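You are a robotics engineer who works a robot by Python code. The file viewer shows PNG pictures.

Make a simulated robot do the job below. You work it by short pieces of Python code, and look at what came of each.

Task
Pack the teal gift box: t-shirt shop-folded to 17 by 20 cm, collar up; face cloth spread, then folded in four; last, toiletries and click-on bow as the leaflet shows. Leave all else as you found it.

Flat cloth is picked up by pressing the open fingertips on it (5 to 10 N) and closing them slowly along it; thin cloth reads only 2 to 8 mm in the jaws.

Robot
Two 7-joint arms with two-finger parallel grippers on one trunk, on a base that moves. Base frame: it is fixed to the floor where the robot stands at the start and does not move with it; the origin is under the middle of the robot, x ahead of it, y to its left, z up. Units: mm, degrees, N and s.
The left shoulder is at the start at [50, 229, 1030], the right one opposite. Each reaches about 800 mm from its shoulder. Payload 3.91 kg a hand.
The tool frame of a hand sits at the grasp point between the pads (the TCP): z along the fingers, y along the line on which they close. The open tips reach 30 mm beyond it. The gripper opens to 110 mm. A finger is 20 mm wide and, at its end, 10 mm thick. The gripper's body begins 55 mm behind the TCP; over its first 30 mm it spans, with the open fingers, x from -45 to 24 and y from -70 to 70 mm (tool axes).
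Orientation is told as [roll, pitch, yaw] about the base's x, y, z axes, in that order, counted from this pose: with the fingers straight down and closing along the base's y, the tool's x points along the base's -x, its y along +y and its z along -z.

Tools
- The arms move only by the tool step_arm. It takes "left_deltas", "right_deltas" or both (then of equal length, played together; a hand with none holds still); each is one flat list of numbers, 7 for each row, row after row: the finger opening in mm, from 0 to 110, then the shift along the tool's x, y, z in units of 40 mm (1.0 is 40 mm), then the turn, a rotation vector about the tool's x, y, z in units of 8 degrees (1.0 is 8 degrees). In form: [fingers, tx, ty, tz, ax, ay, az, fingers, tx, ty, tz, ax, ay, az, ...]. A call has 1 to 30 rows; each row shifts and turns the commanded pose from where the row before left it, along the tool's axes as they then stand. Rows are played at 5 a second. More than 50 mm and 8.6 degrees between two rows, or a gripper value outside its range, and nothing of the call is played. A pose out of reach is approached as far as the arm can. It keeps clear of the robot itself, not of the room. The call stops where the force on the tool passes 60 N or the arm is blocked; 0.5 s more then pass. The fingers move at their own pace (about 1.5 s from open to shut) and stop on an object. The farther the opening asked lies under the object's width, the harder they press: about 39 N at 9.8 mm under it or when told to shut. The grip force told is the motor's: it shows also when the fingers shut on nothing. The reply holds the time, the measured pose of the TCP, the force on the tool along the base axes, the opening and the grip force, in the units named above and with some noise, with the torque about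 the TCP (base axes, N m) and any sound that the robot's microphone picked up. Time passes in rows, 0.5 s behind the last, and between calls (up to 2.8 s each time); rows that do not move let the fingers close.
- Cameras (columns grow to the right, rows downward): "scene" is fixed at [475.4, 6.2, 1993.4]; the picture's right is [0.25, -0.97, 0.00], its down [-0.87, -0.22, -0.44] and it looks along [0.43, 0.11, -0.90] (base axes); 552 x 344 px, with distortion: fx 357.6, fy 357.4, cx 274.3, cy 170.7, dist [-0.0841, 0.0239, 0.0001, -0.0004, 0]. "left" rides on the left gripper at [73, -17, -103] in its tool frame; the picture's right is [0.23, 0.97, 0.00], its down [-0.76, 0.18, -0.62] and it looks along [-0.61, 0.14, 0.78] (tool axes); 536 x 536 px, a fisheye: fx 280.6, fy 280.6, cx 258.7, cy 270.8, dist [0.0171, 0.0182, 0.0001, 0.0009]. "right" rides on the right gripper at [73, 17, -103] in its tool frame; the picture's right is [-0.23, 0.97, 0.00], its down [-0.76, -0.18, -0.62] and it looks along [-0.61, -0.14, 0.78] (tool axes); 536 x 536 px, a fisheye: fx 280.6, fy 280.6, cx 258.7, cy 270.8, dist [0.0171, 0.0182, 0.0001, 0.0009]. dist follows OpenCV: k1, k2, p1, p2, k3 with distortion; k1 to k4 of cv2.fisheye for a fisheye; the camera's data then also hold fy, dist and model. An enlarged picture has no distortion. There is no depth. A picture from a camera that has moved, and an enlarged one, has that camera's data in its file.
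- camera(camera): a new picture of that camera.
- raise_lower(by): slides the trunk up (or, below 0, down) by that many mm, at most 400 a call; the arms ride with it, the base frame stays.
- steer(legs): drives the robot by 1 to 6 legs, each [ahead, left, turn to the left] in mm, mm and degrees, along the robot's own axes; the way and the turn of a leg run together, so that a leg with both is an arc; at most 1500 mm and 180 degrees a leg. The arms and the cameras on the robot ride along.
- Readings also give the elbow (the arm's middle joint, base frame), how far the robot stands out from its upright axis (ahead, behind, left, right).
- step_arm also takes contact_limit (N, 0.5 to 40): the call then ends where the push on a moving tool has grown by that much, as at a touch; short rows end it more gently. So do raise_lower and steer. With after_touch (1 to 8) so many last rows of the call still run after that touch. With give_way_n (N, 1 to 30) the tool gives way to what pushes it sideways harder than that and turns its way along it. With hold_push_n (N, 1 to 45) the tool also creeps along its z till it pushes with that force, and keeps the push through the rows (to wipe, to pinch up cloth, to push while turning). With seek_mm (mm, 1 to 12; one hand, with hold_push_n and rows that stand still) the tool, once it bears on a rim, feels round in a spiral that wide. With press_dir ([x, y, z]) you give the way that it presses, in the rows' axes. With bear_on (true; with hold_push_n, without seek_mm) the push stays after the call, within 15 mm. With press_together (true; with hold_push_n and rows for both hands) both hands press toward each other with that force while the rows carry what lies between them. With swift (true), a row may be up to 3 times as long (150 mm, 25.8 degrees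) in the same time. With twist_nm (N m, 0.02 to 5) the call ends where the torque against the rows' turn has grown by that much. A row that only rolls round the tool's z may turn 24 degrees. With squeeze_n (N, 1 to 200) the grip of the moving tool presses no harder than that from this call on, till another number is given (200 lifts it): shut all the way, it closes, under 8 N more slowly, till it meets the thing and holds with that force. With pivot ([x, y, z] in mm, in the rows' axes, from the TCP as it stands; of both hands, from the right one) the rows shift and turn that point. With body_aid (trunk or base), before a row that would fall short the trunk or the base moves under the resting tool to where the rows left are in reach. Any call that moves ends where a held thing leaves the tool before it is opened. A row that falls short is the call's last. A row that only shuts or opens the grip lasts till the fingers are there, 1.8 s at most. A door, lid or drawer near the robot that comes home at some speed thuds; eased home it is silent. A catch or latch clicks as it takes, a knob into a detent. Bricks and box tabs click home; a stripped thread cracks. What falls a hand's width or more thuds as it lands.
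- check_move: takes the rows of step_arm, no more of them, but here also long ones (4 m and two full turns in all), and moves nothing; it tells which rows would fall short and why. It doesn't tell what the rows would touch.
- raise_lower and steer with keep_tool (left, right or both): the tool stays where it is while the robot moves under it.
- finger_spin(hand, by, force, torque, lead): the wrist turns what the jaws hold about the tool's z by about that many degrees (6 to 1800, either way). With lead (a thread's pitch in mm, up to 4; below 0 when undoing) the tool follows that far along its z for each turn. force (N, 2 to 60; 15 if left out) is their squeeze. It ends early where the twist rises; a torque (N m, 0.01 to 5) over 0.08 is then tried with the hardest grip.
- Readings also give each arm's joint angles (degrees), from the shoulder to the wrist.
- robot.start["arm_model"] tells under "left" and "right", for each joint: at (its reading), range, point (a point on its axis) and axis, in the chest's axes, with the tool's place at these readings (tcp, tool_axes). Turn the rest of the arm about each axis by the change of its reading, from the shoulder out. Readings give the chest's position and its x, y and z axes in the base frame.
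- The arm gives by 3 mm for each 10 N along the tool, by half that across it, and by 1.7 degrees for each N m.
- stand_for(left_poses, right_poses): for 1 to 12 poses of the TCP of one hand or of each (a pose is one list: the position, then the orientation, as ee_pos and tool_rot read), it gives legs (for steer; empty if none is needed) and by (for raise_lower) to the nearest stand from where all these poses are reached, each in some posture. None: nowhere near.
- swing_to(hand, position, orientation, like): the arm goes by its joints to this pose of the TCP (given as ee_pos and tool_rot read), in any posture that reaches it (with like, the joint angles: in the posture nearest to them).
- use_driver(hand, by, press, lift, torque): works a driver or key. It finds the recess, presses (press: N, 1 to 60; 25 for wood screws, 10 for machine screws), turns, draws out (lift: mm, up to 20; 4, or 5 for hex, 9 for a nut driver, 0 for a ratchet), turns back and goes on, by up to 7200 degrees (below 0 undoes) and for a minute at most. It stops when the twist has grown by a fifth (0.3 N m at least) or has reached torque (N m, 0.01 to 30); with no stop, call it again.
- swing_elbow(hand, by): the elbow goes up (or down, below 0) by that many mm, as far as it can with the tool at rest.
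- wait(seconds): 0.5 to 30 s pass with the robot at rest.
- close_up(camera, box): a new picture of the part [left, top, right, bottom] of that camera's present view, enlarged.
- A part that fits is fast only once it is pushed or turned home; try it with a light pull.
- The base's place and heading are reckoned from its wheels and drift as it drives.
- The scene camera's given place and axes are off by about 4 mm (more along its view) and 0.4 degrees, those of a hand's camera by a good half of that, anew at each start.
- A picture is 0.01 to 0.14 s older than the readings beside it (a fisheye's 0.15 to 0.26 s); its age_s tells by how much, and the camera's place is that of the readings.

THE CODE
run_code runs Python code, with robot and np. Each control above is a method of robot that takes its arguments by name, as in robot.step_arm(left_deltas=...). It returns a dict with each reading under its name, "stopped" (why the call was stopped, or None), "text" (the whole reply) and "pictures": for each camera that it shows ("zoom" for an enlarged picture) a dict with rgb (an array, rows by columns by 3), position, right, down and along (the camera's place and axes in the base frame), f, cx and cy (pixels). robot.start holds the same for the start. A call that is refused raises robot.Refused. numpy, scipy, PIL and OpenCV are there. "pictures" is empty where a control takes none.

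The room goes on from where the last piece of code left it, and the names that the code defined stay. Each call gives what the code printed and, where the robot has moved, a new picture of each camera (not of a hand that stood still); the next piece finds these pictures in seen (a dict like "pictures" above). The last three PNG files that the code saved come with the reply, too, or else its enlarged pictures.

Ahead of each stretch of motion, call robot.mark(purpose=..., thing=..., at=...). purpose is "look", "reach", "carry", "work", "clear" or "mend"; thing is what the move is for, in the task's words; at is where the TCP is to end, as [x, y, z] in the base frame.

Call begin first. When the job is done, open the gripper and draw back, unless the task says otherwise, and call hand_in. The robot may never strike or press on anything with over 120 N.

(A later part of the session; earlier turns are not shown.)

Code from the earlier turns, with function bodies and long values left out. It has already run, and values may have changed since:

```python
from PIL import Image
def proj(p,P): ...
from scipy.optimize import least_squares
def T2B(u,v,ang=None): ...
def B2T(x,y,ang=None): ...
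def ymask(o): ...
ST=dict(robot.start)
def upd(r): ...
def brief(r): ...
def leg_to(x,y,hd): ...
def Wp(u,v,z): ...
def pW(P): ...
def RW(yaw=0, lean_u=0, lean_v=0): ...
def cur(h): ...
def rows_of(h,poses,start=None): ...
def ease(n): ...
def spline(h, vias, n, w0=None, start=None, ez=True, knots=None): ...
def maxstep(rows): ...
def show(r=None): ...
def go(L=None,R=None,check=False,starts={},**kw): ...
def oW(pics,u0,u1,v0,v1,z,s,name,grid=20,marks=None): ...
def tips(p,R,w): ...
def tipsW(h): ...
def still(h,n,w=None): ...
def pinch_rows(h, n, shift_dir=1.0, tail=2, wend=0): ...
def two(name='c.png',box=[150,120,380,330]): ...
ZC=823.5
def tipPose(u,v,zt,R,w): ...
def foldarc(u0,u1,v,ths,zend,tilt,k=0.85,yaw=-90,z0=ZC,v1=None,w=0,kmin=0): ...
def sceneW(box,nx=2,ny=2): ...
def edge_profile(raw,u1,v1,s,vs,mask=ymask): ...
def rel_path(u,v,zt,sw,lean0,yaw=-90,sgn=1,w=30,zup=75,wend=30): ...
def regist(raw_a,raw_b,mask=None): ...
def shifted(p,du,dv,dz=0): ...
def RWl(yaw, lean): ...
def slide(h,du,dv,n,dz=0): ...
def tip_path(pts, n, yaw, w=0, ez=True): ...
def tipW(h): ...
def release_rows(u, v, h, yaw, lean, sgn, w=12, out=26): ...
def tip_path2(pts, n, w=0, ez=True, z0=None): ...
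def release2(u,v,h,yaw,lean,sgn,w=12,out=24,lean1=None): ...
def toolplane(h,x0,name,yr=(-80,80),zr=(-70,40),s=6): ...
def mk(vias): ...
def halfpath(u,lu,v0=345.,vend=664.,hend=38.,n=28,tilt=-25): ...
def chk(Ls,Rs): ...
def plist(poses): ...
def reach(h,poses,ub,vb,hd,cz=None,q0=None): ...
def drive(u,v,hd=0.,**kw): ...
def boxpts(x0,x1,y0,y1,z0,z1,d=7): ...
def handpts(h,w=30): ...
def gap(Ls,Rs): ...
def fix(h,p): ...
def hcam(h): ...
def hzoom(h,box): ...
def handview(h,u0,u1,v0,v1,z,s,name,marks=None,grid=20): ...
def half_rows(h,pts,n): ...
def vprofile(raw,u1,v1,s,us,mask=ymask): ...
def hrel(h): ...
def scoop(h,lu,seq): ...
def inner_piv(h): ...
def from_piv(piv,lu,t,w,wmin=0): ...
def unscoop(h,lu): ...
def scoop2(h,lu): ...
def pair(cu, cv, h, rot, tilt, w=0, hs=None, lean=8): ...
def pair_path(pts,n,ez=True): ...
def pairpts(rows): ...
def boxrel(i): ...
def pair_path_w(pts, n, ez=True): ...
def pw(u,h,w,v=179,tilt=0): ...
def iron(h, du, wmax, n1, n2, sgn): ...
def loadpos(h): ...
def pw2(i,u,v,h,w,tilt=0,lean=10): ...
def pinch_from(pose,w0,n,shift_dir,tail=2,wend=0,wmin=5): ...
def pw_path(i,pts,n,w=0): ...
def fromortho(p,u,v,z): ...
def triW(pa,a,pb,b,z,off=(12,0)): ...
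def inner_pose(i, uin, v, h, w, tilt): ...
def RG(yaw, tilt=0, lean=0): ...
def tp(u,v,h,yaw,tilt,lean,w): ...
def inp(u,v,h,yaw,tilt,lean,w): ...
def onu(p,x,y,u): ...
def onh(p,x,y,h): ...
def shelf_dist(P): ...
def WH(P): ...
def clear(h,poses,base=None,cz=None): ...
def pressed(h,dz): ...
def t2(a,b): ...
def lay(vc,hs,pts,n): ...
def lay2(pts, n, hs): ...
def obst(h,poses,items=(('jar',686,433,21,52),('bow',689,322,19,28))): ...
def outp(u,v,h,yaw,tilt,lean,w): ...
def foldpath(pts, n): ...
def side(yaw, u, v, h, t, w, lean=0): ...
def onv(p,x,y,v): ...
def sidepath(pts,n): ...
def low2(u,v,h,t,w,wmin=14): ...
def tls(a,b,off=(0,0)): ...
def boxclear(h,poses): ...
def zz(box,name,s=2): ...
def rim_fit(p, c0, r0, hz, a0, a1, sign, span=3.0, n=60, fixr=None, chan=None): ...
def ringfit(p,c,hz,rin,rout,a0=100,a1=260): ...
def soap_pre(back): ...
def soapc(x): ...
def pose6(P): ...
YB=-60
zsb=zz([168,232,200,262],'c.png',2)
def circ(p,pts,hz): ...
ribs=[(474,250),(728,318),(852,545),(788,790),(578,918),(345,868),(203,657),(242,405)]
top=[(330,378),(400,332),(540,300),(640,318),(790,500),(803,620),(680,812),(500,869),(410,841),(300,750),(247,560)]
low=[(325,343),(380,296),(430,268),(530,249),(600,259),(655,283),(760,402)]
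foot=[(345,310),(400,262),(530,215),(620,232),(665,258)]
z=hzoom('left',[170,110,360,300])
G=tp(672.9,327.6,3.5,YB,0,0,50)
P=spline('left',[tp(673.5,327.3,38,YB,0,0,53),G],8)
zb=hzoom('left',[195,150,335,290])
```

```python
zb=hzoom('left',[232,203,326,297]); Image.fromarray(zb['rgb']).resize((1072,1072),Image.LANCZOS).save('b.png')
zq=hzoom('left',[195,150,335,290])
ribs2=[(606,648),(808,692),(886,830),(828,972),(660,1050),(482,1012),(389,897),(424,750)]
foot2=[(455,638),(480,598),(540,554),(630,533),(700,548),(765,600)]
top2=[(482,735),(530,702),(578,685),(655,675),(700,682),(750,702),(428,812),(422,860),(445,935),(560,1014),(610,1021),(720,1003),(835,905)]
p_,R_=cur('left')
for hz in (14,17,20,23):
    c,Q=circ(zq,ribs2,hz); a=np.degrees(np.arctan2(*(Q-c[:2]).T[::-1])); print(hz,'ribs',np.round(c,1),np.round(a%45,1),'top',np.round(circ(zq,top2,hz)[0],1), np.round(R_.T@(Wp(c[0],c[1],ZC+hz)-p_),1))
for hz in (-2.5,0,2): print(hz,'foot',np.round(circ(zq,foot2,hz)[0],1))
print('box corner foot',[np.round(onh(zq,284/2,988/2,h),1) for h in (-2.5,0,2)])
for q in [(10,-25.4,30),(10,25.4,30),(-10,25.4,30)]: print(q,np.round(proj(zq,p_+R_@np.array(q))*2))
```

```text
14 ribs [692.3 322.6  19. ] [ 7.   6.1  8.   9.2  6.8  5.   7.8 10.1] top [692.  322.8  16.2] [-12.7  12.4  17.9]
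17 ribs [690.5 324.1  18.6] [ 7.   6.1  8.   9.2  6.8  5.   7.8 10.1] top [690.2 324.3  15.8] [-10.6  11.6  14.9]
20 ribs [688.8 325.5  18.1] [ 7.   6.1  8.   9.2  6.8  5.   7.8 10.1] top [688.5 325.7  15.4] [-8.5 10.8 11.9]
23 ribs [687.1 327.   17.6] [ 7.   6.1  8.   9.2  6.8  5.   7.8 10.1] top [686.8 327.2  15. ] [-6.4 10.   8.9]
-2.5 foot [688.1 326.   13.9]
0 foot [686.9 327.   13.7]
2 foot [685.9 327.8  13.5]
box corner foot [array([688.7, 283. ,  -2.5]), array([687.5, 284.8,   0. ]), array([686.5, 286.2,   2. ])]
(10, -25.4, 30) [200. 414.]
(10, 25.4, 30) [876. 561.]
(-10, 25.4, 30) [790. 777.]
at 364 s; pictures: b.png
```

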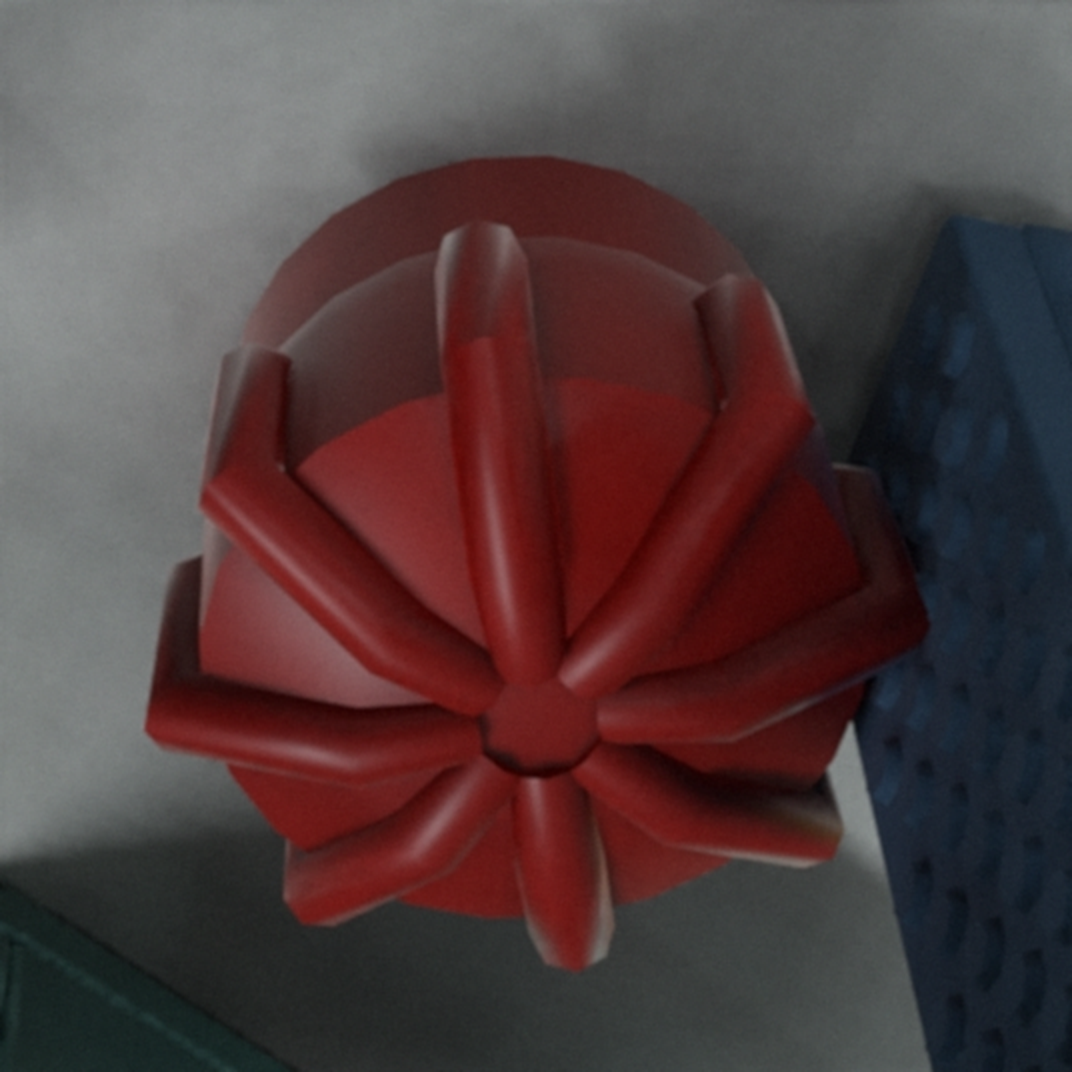

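```python
G=tp(688.2,326.0,2.6,YB,0,0,48)
P=spline('left',[G],3)
robot.mark(purpose='reach',thing='bow',at=[float(x) for x in G[0]])
r=go(L=P)
print(tipW('left'))
r=go(L=still('left',1,0),squeeze_n=38)
zb=hzoom('left',[212,185,316,289]); Image.fromarray(zb['rgb']).resize((1072,1072),Image.LANCZOS).save('b.png')
print(tipW('left'))
zst=zz([280,258,306,284],'c.png',2)
```

```text
t=365.5 stopped=None
  left W [687.9 326.3 856. ] rpyW [  0.3   0.2 -60. ] F [0.0, 0.3, 0.0] w 48.8 gf 0.2 elbW [ 559.3  582.7 1134.1] q [  99.   64. -117.  131.   81.  -74.    8.]
  right W [ 731.5 -248.4  992.5] rpyW [ -0.2   0.3 -89.9] F [-0.1, -0.8, -0.2] w 30.4 gf 0.2 elbW [ 506.  -441.2 1132.9] q [ 98.  76. -87. 119. -82.  99. -46.]
  >> left joints allow a turn about the tool's z of: [180.0, -160.0]
[688.  326.4   2.5]
t=366.2 stopped=None
  left W [687.9 326.3 856.1] rpyW [  0.3   0.2 -60. ] F [-0.2, 0.3, -0.2] w 28.4 gf 38.2 elbW [ 559.3  582.7 1134.1] q [  99.   64. -117.  131.   81.  -74.    8.]
  right W [ 731.5 -248.3  992.4] rpyW [ -0.2   0.3 -89.9] F [-0.1, -1.0, -0.1] w 30.4 gf 0.1 elbW [ 506.  -441.2 1132.9] q [ 98.  76. -87. 119. -82.  99. -46.]
  >> left joints allow a turn about the tool's z of: [180.0, -160.0]
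[688.  326.4   2.6]
at 366 s; pictures: scene, left, b.png, c.png
```

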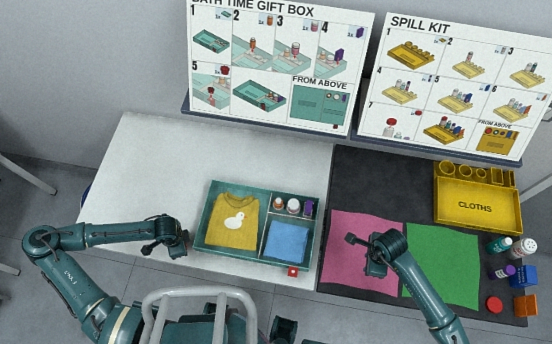

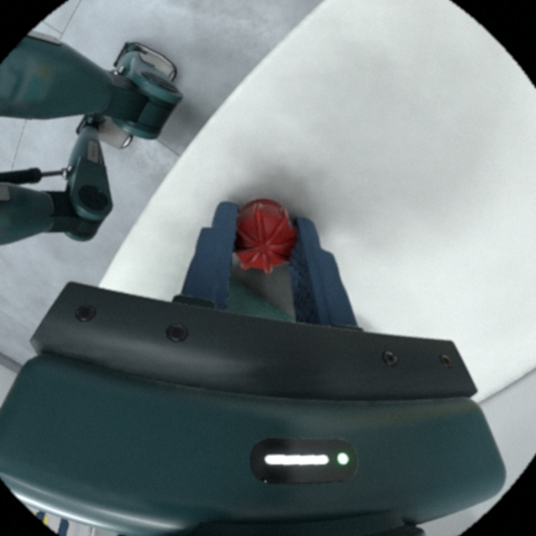

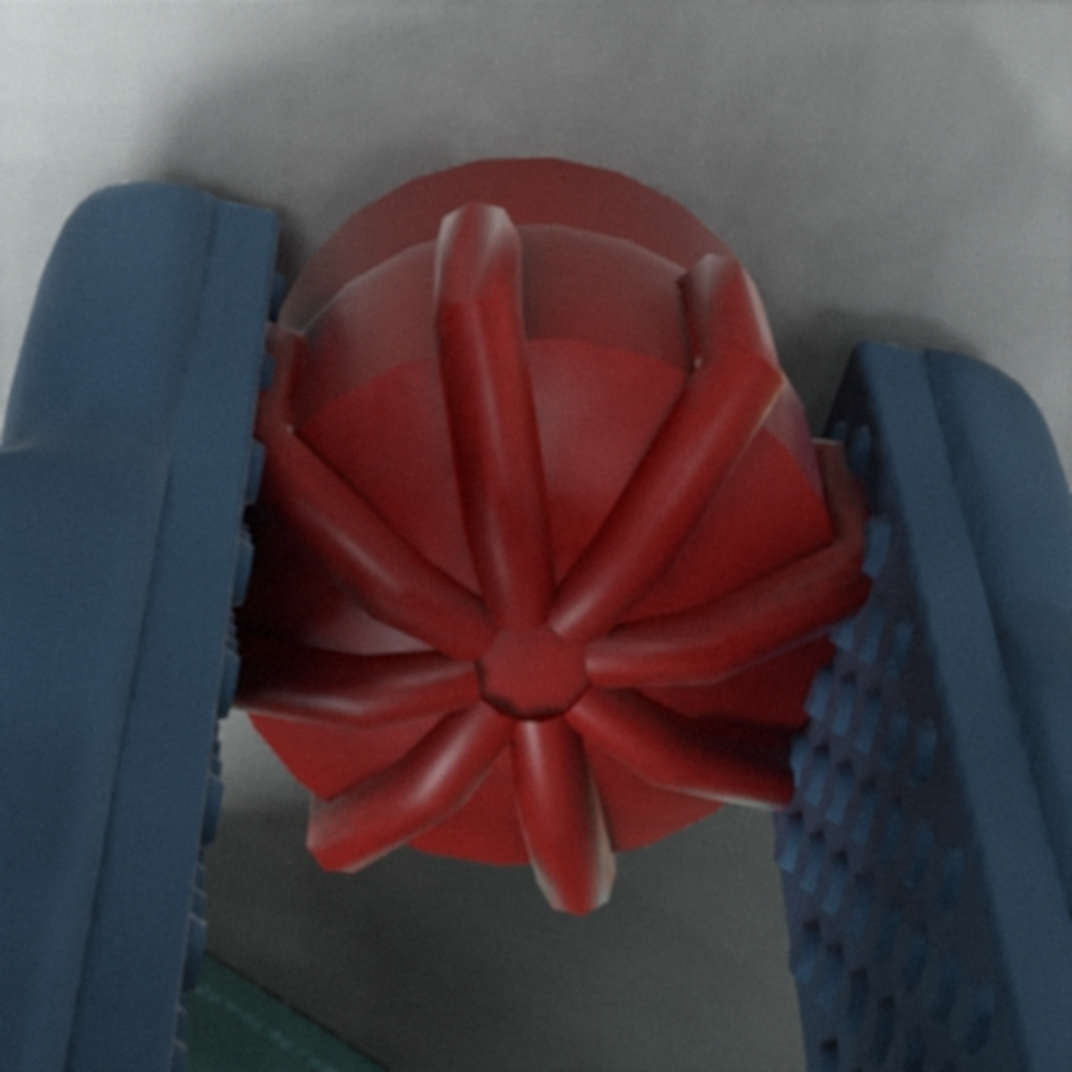

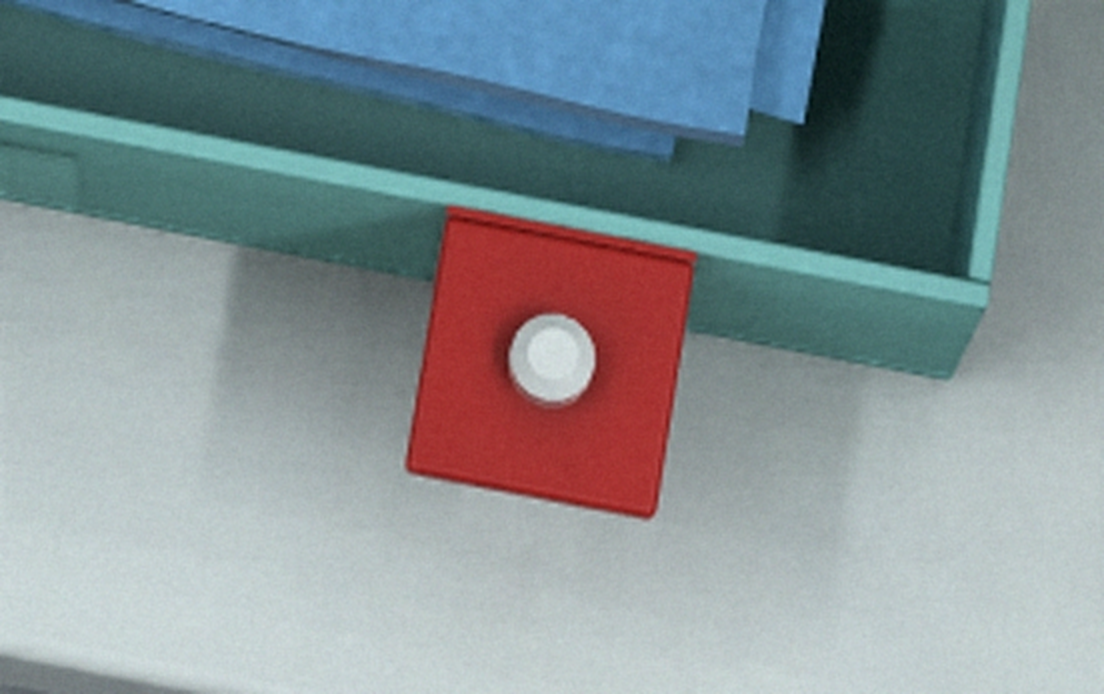

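```python
footb=[(285,300),(345,222),(400,186),(470,160),(550,158),(625,176),(690,214),(735,258)]
topb=[(298,420),(370,378),(440,352),(565,338),(640,352),(688,375),(765,430),(815,495),(250,720),(305,792),(400,850),(470,862),(525,865),(620,848),(720,802)]
p_,R_=cur('left')
def intool(c,hz): return np.round(R_.T@(Wp(c[0],c[1],ZC+hz)-p_),1)
for hz in (-4,-2.5,0): c=circ(zb,footb,hz)[0]; print(hz,'foot',np.round(c,1),intool(c,hz))
for hz in (18,20,22,24): c=circ(zb,topb,hz)[0]; print(hz,'top',np.round(c,1),intool(c,hz))
for hz in (25,27,29): c=onh(zb,532/2-.25,670/2-.25,hz); print(hz,'knob',np.round(c,1),intool(c,hz))
print('stud scene',np.round(onh(zst,553/2,353/2,52),1),'plate',[np.round(onh(zst,x/2,y/2,45),1)[:2] for x,y in [(448,220),(692,265),(656,516),(406,468)]],'box corner',np.round(onh(zst,987/2,305/2,45.5),1))
print('box left corner scene',np.round(onh(zsb,744/2,345/2,45.5),1))
vias=[tp(686,325,35,YB,0,0,0),tp(678,295,82,YB,0,0,0),tp(672,150,100,YB,0,0,0),tp(673,-10,102,YB,0,0,0),tp(673,-44,97,YB,0,0,0)]
PL=spline('left',vias,18)
print([np.round(WH(p+R[:,2]*30)).tolist() for p,R,w in PL]); print(gap(PL,still('right',len(PL))))
go(L=PL+[tp(673,-44,48,YB,0,0,0)],check=True);
```

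```text
-4 foot [689.1 325.7  14.4] [-1.2  0.6 36.6]
-2.5 foot [688.5 326.3  14.2] [-0.5  0.4 35.1]
0 foot [687.6 327.2  14. ] [ 0.9  0.  32.6]
18 top [689.5 325.1  15.7] [-1.8  0.7 14.6]
20 top [688.5 326.1  15.4] [-0.6  0.4 12.6]
22 top [687.6 327.   15.2] [ 0.7  0.1 10.6]
24 top [686.7 327.9  14.9] [ 2.  -0.3  8.6]
25 knob [688.5 326.5  25. ] [-0.1  0.6  7.6]
27 knob [687.5 327.4  27. ] [1.2 0.2 5.6]
29 knob [686.5 328.4  29. ] [ 2.5 -0.1  3.6]
stud scene [684.  -43.6  52. ] plate [array([698.3, -29. ]), array([698.5, -58.3]), array([669.2, -58.6]), array([669.1, -28.9])] box corner [700.2 -93.3  45.5]
box left corner scene [700.1 284.3  45.5]
[[687.0, 326.0, 14.0], [686.0, 325.0, 29.0], [684.0, 322.0, 48.0], [680.0, 309.0, 70.0], [678.0, 291.0, 83.0], [677.0, 268.0, 89.0], [675.0, 239.0, 94.0], [674.0, 205.0, 97.0], [673.0, 171.0, 99.0], [672.0, 139.0, 100.0], [671.0, 108.0, 101.0], [672.0, 78.0, 101.0], [672.0, 50.0, 102.0], [673.0, 24.0, 102.0], [673.0, 1.0, 102.0], [673.0, -18.0, 102.0], [673.0, -33.0, 99.0], [673.0, -44.0, 97.0]]
[423. 422. 419. 407. 389. 367. 338. 305. 272. 241. 212. 183. 157. 133.
 112.  95.  82.  72.]
{'left_deltas': array([49. ,  0.2])}
every row is in reach
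at 366 s; pictures: scene
```

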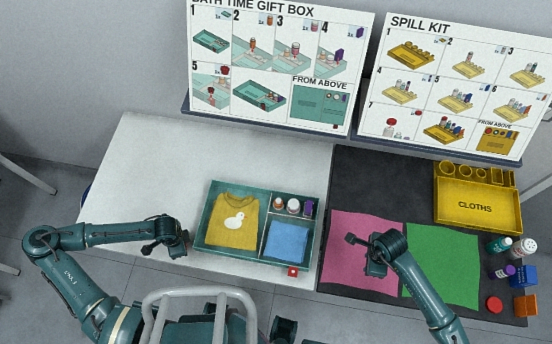

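```python
robot.mark(purpose='carry',thing='bow to its stud',at=[float(x) for x in PL[-1][0]])
r=go(L=PL)
print(tipW('left'))
r=upd(robot.wait(seconds=0.5)); show(r)
zh=hzoom('left',[212,140,322,250]); Image.fromarray(zh['rgb']).resize((1072,1072),Image.LANCZOS).save('b.png')
```

```text
t=370.3 stopped=None
  left W [673.8 -44.4 951.8] rpyW [ -0.2   0.1 -60.1] F [-0.3, -0.1, -0.2] w 28.4 gf 39.3 elbW [ 704.5  250.7 1192.1] q [104.  -8. -98.  94. 104. -79.  39.]
  right W [ 731.5 -248.2  992.5] rpyW [ -0.2   0.3 -89.9] F [-0.5, -0.9, -0.2] w 30.4 gf 0.1 elbW [ 506.  -441.2 1132.9] q [ 98.  76. -87. 119. -82.  99. -46.]
  >> left joints allow a turn about the tool's z of: [210.0, -150.0]
[673.7 -44.4  98.3]
t=370.8 stopped=None
  left W [673.6 -44.2 951.6] rpyW [ -0.2   0.1 -60.1] F [-0.3, 0.4, -0.3] w 28.4 gf 39.2 elbW [ 704.5  250.7 1192.1] q [104.  -8. -98.  94. 104. -79.  39.]
  right W [ 731.5 -248.3  992.4] rpyW [ -0.2   0.3 -89.9] F [-0.2, -0.6, -0.2] w 30.4 gf 0.1 elbW [ 506.  -441.2 1132.9] q [ 98.  76. -87. 119. -82.  99. -46.]
at 371 s; pictures: scene, left, b.png
```

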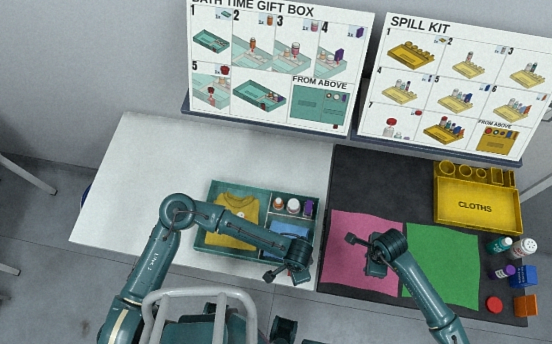

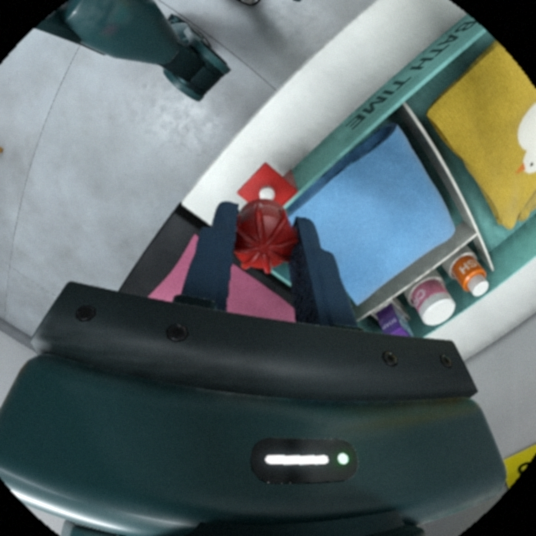

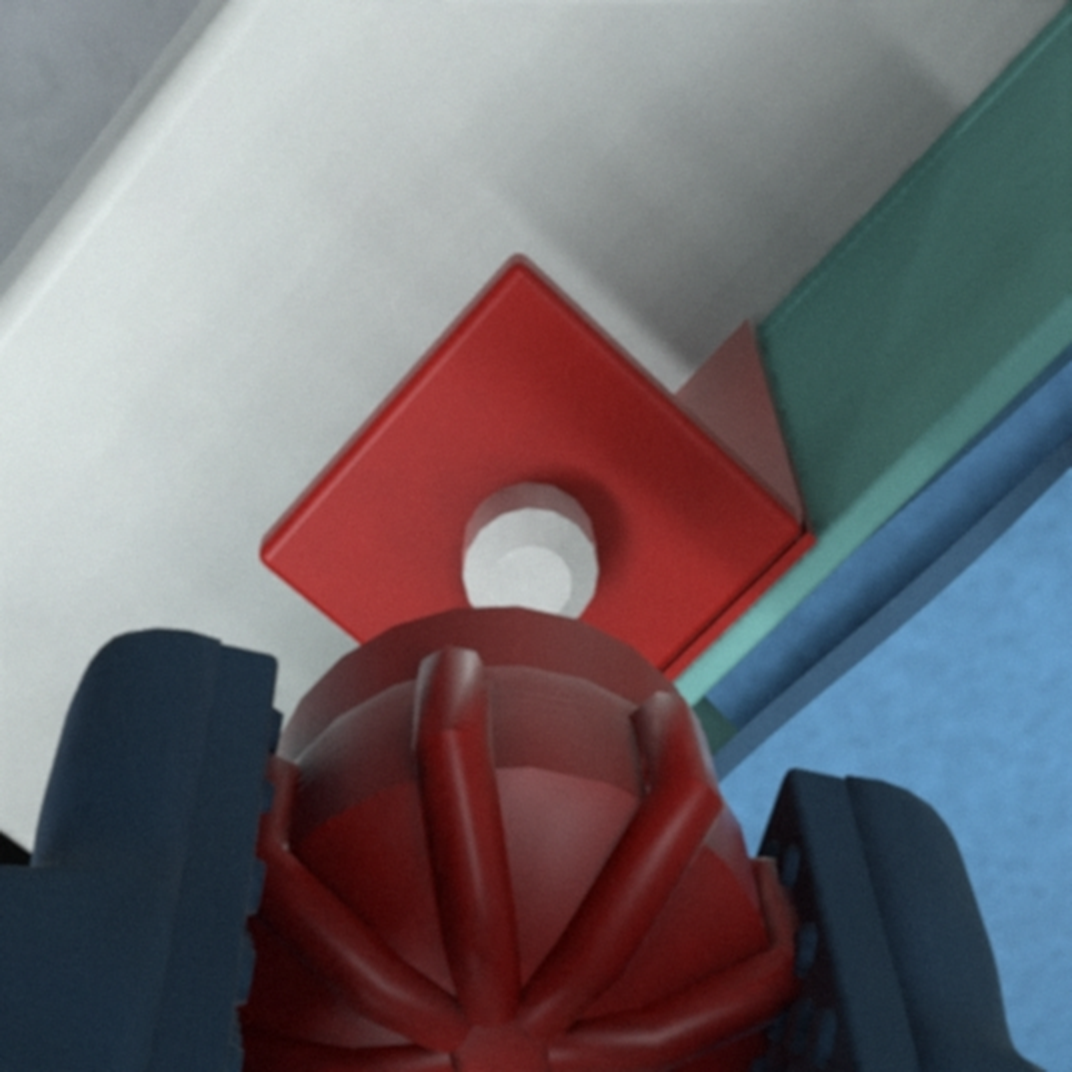

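```python
p_,R_=cur('left'); t=tipW('left'); print(t)
pl=[(519,262),(261,557),(805,529)]
sb=[(465,535),(480,500),(520,483),(548,483),(575,497),(593,530)]
ss=[(463,570),(475,530),(520,508),(545,508),(575,520),(598,570),(585,608)]
stp=[(489,585),(500,557),(530,546),(558,555),(571,583),(560,611)]
for hz in (42,44,46,48):
    Q=np.array([onh(zh,x/2-.25,y/2-.25,hz)[:2] for x,y in pl]); print(hz,np.round(Q,1).tolist(),'sides',np.round([np.linalg.norm(Q[0]-Q[1]),np.linalg.norm(Q[0]-Q[2])],1),'mid',np.round((Q[1]+Q[2])/2,1),'base',np.round(circ(zh,sb,hz)[0],1))
for hz in (48,50,52,54): print(hz,'shoulder',np.round(circ(zh,ss,hz)[0],1),'top',np.round(circ(zh,stp,hz+2)[0],1))
fb=[(283,730),(310,685),(365,641),(400,624),(470,606),(515,606),(580,618),(640,648),(690,700)]
for dz in (-7,-5,-3,-1): c=circ(zh,fb,t[2]+dz)[0]; print(dz,'foot',np.round(c,1))
print('wall foot',[np.round(onh(zh,x/2,y/2,-2.5),1) for x,y in [(757,328),(1060,10)]])
```

```text
[673.4 -44.2  98.1]
42 [[662.5, -28.8], [663.3, -59.4], [693.4, -28.0]] sides [30.6 30.9] mid [678.4 -43.7] base [678.3 -44.    5.2]
44 [[662.1, -28.4], [662.9, -58.7], [692.6, -27.6]] sides [30.3 30.6] mid [677.8 -43.2] base [677.7 -43.4   5.2]
46 [[661.7, -28.0], [662.4, -57.9], [691.9, -27.3]] sides [30.  30.2] mid [677.2 -42.6] base [677.1 -42.9   5.1]
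48 [[661.2, -27.6], [662.0, -57.2], [691.1, -26.9]] sides [29.6 29.9] mid [676.6 -42. ] base [676.5 -42.3   5.1]
48 shoulder [678.1 -43.8   5.3] top [678.2 -44.    3.2]
50 shoulder [677.4 -43.2   5.2] top [677.6 -43.4   3.2]
52 shoulder [676.8 -42.7   5.2] top [676.9 -42.8   3.1]
54 shoulder [676.2 -42.1   5.1] top [676.3 -42.2   3.1]
-7 foot [674.8 -45.   14.8]
-5 foot [674.  -44.2  14.6]
-3 foot [673.2 -43.4  14.4]
-1 foot [672.5 -42.7  14.2]
wall foot [array([692.7, -26.8,  -2.5]), array([691.8,   9.4,  -2.5])]
at 371 s; pictures: none, as the robot has not moved
```

```python
G=tp(677.5,-43.5,61,YB,0,0,0)
P=spline('left',[tp(677.0,-43.6,78,YB,0,0,0),G],5)
robot.mark(purpose='carry',thing='bow onto its stud',at=[float(x) for x in G[0]])
r=go(L=P)
t=tipW('left'); print(t)
zh=hzoom('left',[212,160,322,270]); Image.fromarray(zh['rgb']).resize((1072,1072),Image.LANCZOS).save('b.png')
zz([280,256,306,282],'c.png',2)
```

```text
t=372.1 stopped=None
  left W [677.7 -43.  914.1] rpyW [  0.2  -0.1 -59.6] F [-0.5, 0.1, -0.3] w 28.4 gf 38.6 elbW [ 707.1  248.6 1171.9] q [ 101.   -9. -102.   94.  100.  -76.   40.]
  right W [ 731.5 -248.4  992.4] rpyW [ -0.2   0.3 -89.9] F [-0.2, -0.5, -0.3] w 30.4 gf 0.0 elbW [ 506.  -441.2 1132.9] q [ 98.  76. -87. 119. -82.  99. -46.]
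  >> left joints allow a turn about the tool's z of: [210.0, -140.0]
[677.9 -43.   60.6]
at 372 s; pictures: scene, left, b.png, c.png
```

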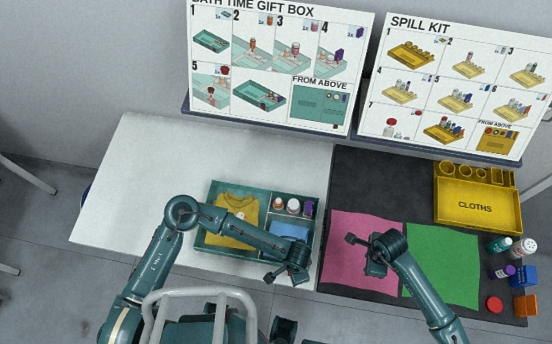

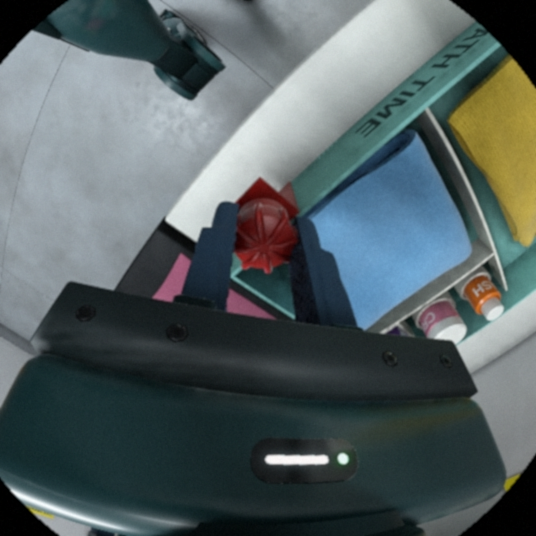

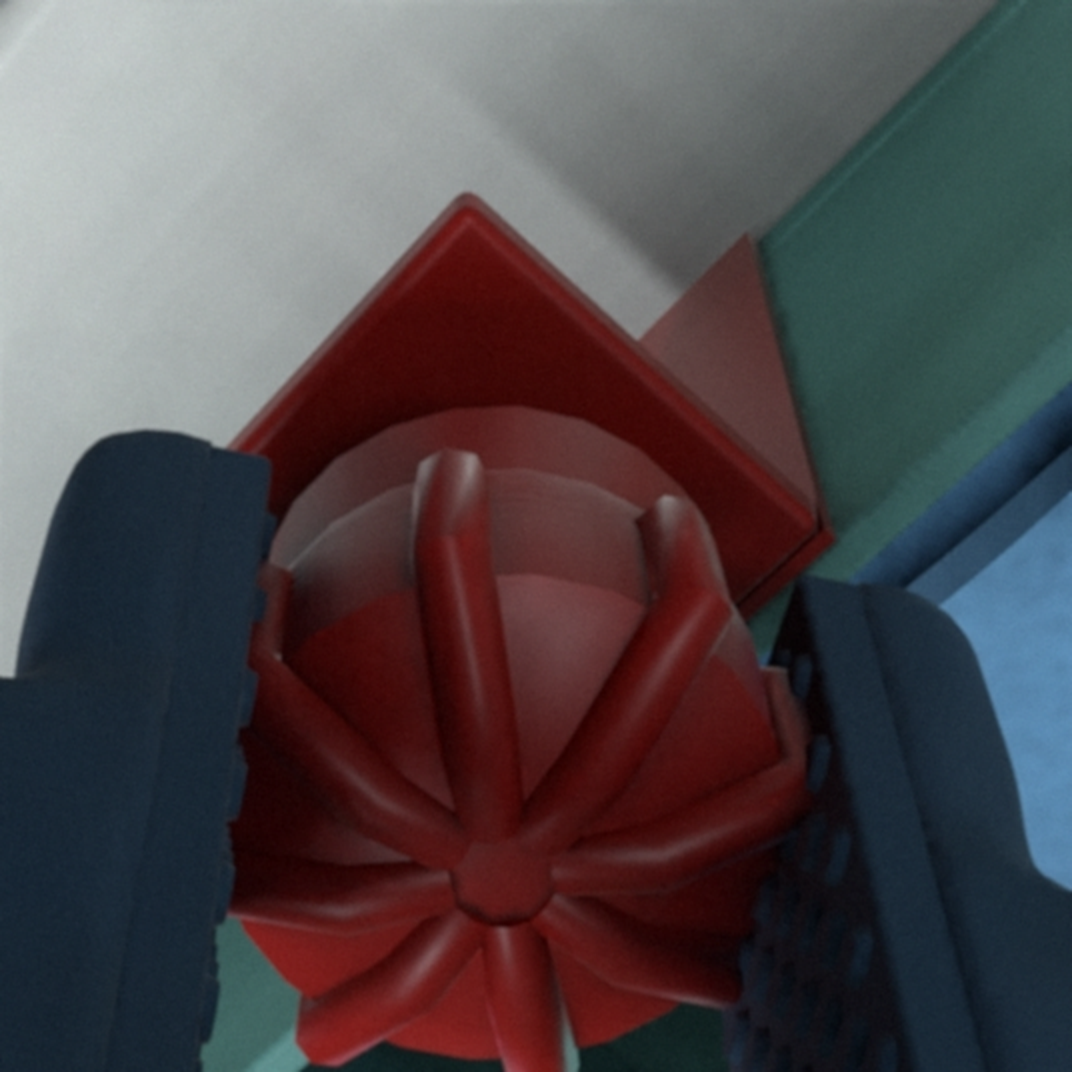

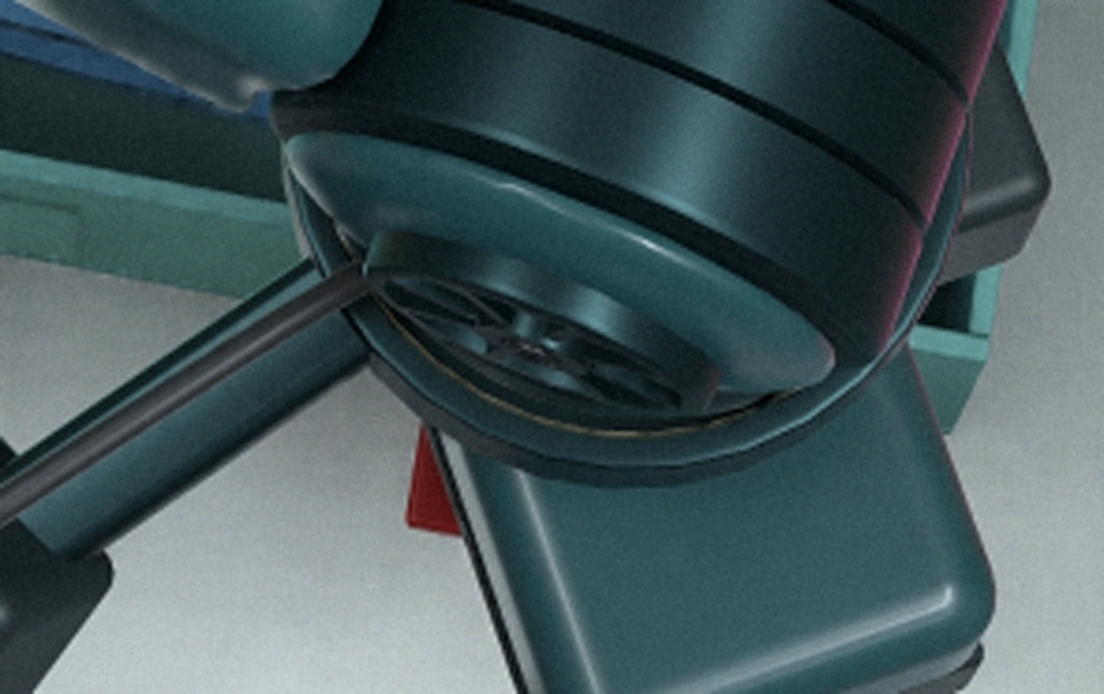

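```python
t=tipW('left')
pl=[(468,206),(820,523)]
for hz in (43,46,48):
    Q=np.array([onh(zh,x/2-.25,y/2-.25,hz)[:2] for x,y in pl]); e=Q[1]-Q[0]; L=np.linalg.norm(e); e/=L; n=np.array([e[1],-e[0]])
    print(hz,np.round(Q,1).tolist(),round(L,1),'centre',np.round((Q[0]+Q[1])/2+n*L/2,1))
fb=[(273,540),(288,510),(335,460),(395,424),(455,408),(520,405),(585,421),(645,452),(690,495)]
for dz in (-5,-2.6):
    c,Q=circ(zh,fb,t[2]+dz); r0={-5:14.25,-2.6:14.0}[dz]
    s=least_squares(lambda c:np.hypot(*(Q-c).T)-r0,c[:2]); print(dz,np.round(c,1),np.round(s.x,1))
print(t)
```

```text
43 [[662.6, -28.8], [693.2, -28.0]] 30.6 centre [678.3 -43.7]
46 [[661.8, -28.0], [691.8, -27.2]] 30.0 centre [677.2 -42.6]
48 [[661.3, -27.5], [690.9, -26.7]] 29.6 centre [676.5 -41.9]
-5 [678.3 -43.2  14.4] [678.2 -43. ]
-2.6 [677.3 -42.2  14.1] [677.2 -42.1]
[677.9 -43.   60.6]
at 372 s; pictures: none, as the robot has not moved
```

```python
p0,R0=cur('left'); ev=Wp(0,1,0)-Wp(0,0,0)
P=[(p0-ev*0.5+[0,0,-dz],R0,0) for dz in (2,4,6,8,10,11.5,13,14.5,16,17.5)]
robot.mark(purpose='work',thing='press the bow on its stud',at=[float(x) for x in p0-ev*0.5+[0,0,-12]])
r=go(L=P,contact_limit=14)
print(r['text'][-700:]); print(tipW('left'),ST['left_moment'])
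zh=hzoom('left',[212,160,322,270]); Image.fromarray(zh['rgb']).resize((1072,1072),Image.LANCZOS).save('b.png')
```

```text
t=374.6 stopped=stopped in row 10 (left hand): the force on the tool changed by as much as was asked; the commanded pose now lies on the row's line, as far along as the tool got
  left W [677.  -43.4 906. ] rpyW [  0.1   0.3 -59.6] F [0.3, 0.7, 0.8] w 28.4 gf 38.6 elbW [ 708.1  246.3 1166. ] q [ 100.   -9. -102.   94.   99.  -76.   40.]
  right W [ 731.4 -248.4  992.5] rpyW [ -0.2   0.3 -89.9] F [-0.1, -0.5, 0.5] w 30.4 gf 0.1 elbW [ 506.  -441.2 1132.9] q [ 98.  76. -87. 119. -82.  99. -46.]
  >> left joints allow a turn about the tool's z of: [210.0, -140.0] | heard: snap | stopped in row 10 (left hand): the force on the tool changed by as much as was asked; the commanded pose now lies on the row's line, as far along as the tool got
orce: [-0.1, -0.5, 0.5]
right_moment: [0.07, -0.01, 0.01]
right_gripper_width: 30.4
right_finger_force: 0.1
right_joint angles: [98.4, 76.1, -86.7, 119.3, -82.2, 98.8, -45.9]
right_elbow: [533.1, -408.1, 1132.9]
left joints allow a turn about the tool's z of: [210.0, -140.0]
trunk travel left (down, up): [-339.0, 164.0]
robot x, y, heading: [354.7, 108.6, 4.0]
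stands out: [420.0, 300.0, 300.0, 590.0]
chest position: [354.0, 105.5, 1118.2]
chest axes: [[0.9975, 0.0705, 0.0001], [-0.0705, 0.9975, 0.0], [-0.0001, 0.0, 1.0]]
heard: snap
stopped in row 10 (left hand): the force on the tool changed by as much as was asked; the commanded pose now lies on the row's line, as far along as the tool got
[677.  -43.2  52.5] [0.0, 0.1, 0.0]
at 375 s; pictures: scene, left, b.png
```

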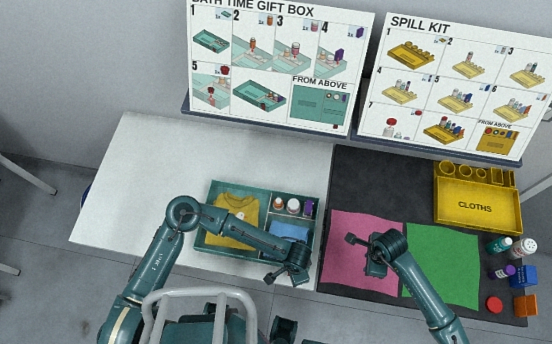

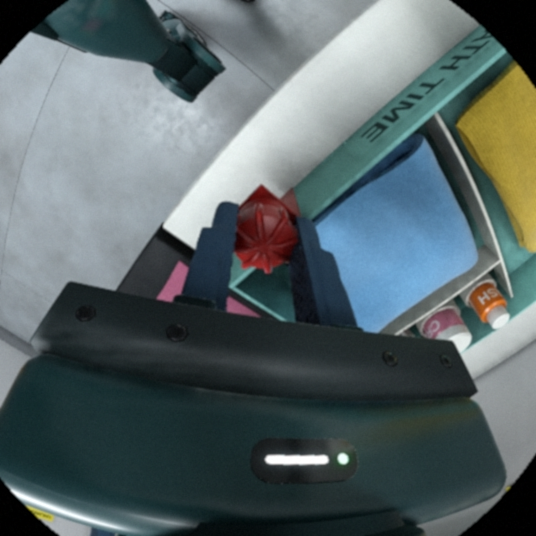

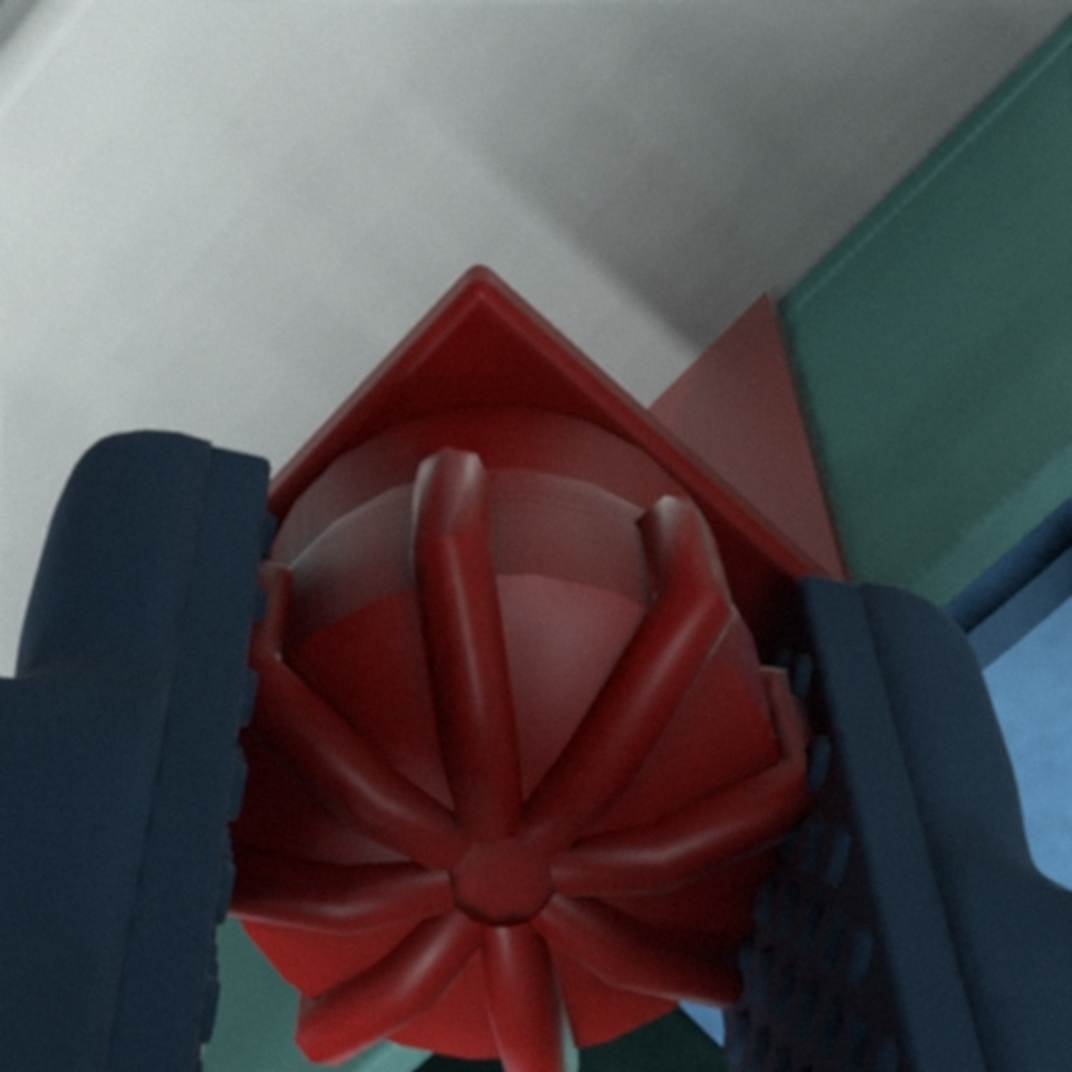

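```python
t=tipW('left')
for hz in (46,48,50):
    c=onh(zh,480/2-.25,279/2-.25,hz)[:2]; cc,Q=circ(zh,fb,hz); s=least_squares(lambda c:np.hypot(*(Q-c).T)-14.2,cc[:2]); print(hz,'corner',np.round(c,1),'foot',np.round(cc,1),'foot-corner',np.round(s.x-c,1))
p0,R0=cur('left')
P=[(p0+[0,0,dz],R0,0) for dz in (0.8,1.6,1.6,1.6,1.6)]
robot.mark(purpose='work',thing='check the bow with a light pull',at=[float(x) for x in P[-1][0]])
r=go(L=P)
print(r.get('left_mean force'),tipW('left'))
zh2=hzoom('left',[212,160,322,270]); Image.fromarray(zh2['rgb']).resize((1072,1072),Image.LANCZOS).save('b.png')
```

```text
46 corner [662.2 -28.6] foot [678.  -43.9  14.6] foot-corner [ 15.5 -15. ]
48 corner [661.7 -28.1] foot [677.3 -43.2  14.4] foot-corner [ 15.5 -14.9]
50 corner [661.1 -27.6] foot [676.5 -42.4  14.2] foot-corner [ 15.4 -14.9]
t=375.6 stopped=None
  left W [677.4 -43.4 906.2] rpyW [ -0.1   0.1 -59.6] F [0.0, 0.0, -2.6] w 28.4 gf 38.8 elbW [ 708.2  247.4 1166.1] q [ 100.   -9. -102.   94.   99.  -76.   40.]
  right W [ 731.6 -248.4  992.4] rpyW [ -0.2   0.3 -89.9] F [-0.3, -0.6, 0.6] w 30.4 gf 0.0 elbW [ 506.  -441.2 1132.9] q [ 98.  76. -87. 119. -82.  99. -46.]
  >> left joints allow a turn about the tool's z of: [210.0, -140.0]
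[0.14, -0.06, -2.51] [677.3 -43.4  52.7]
at 376 s; pictures: scene, b.png
```

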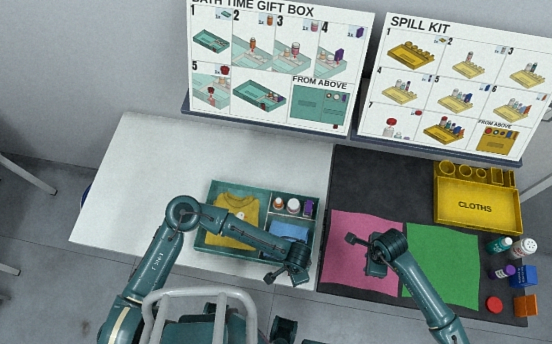

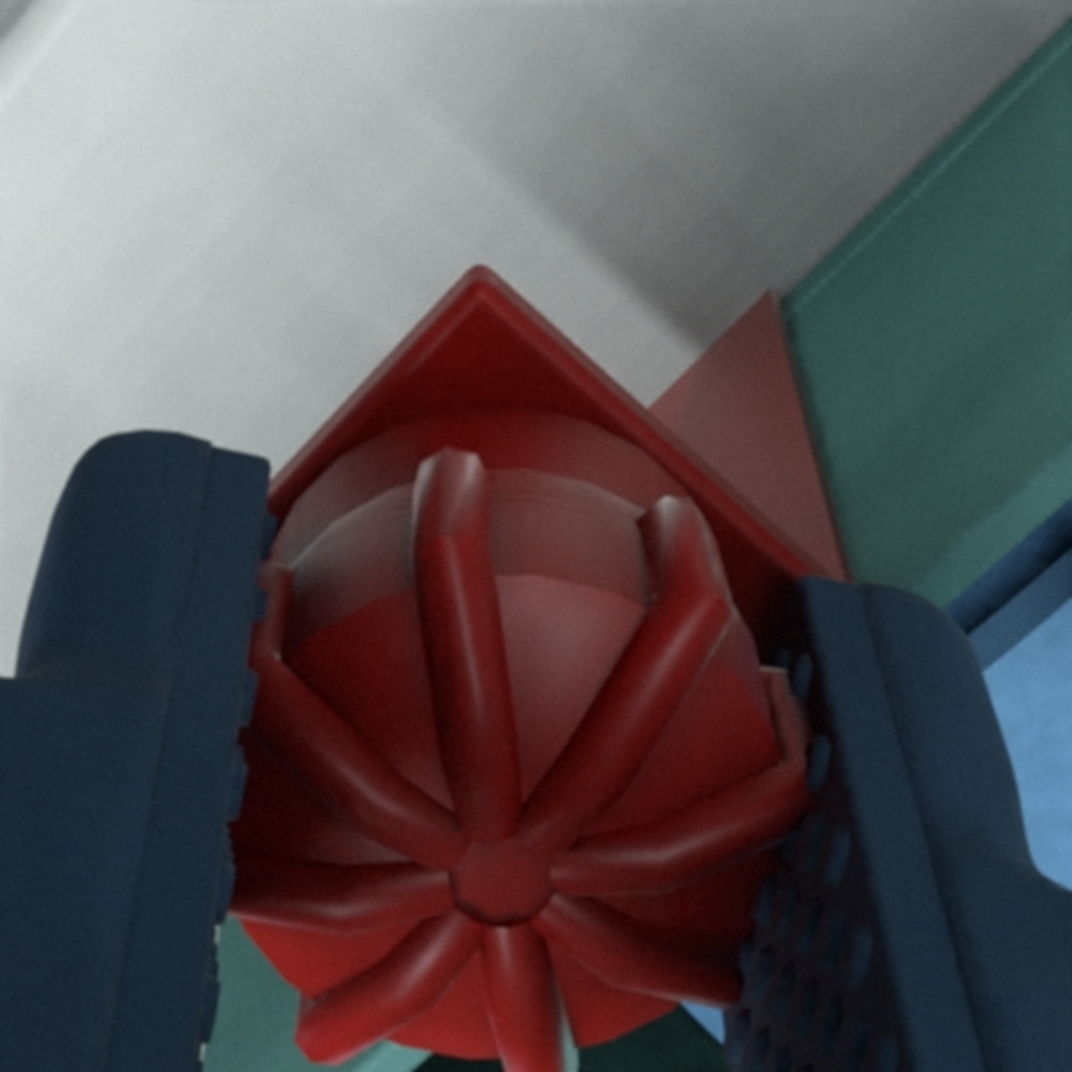

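```python
p0,R0=cur('left'); t=tipW('left')
up=[(p0+[0,0,dz],R0,52) for dz in (3,12,28)]
vias=[tp(t[0]-4,t[1]+8,115,YB,0,0,60),tp(665,120,160,YB,0,0,70),tp(690,400,175,YB,0,0,70)]
PL=up+spline('left',vias,16,w0=52,start=up[-1][:2])
print(clear('left',PL)[0]); rr=go(L=PL,check=True)
robot.mark(purpose='clear',thing='bow',at=[float(x) for x in PL[-1][0]])
r=go(L=[(p0+[0,0,-1.0],R0,50)])
r=go(L=PL)
zz([190,170,335,290],'a.png',2)
zz([280,256,306,282],'b.png',2)
zz([265,185,325,235],'c.png',2)
```

```text
0.0
{'left_deltas': array([43.5,  0.3])}
every row is in reach
t=376.4 stopped=None
  left W [677.4 -43.4 906.4] rpyW [ -0.1   0.1 -59.6] F [0.3, 0.2, 0.1] w 50.5 gf 0.0 elbW [ 708.2  247.4 1166.1] q [ 100.   -9. -102.   94.   99.  -76.   40.]
  right W [ 731.5 -248.3  992.4] rpyW [ -0.2   0.3 -89.9] F [-0.3, -0.6, 0.3] w 30.4 gf 0.1 elbW [ 506.  -441.2 1132.9] q [ 98.  76. -87. 119. -82.  99. -46.]
  >> left joints allow a turn about the tool's z of: [210.0, -140.0]
t=380.6 stopped=None
  left W [ 691.5  399.9 1027.5] rpyW [  0.2  -0.4 -60.4] F [0.5, 0.2, -0.2] w 70.3 gf 0.0 elbW [ 486.9  611.3 1147.1] q [ 110.   78.  -91.  126.  105. -102.  -11.]
  right W [ 731.4 -248.3  992.4] rpyW [ -0.2   0.3 -89.9] F [0.3, -0.3, 0.6] w 30.4 gf 0.0 elbW [ 506.  -441.2 1132.9] q [ 98.  76. -87. 119. -82.  99. -46.]
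  >> left joints allow a turn about the tool's z of: [160.0, -180.0]
at 381 s; pictures: scene, left, a.png, b.png, c.png
```

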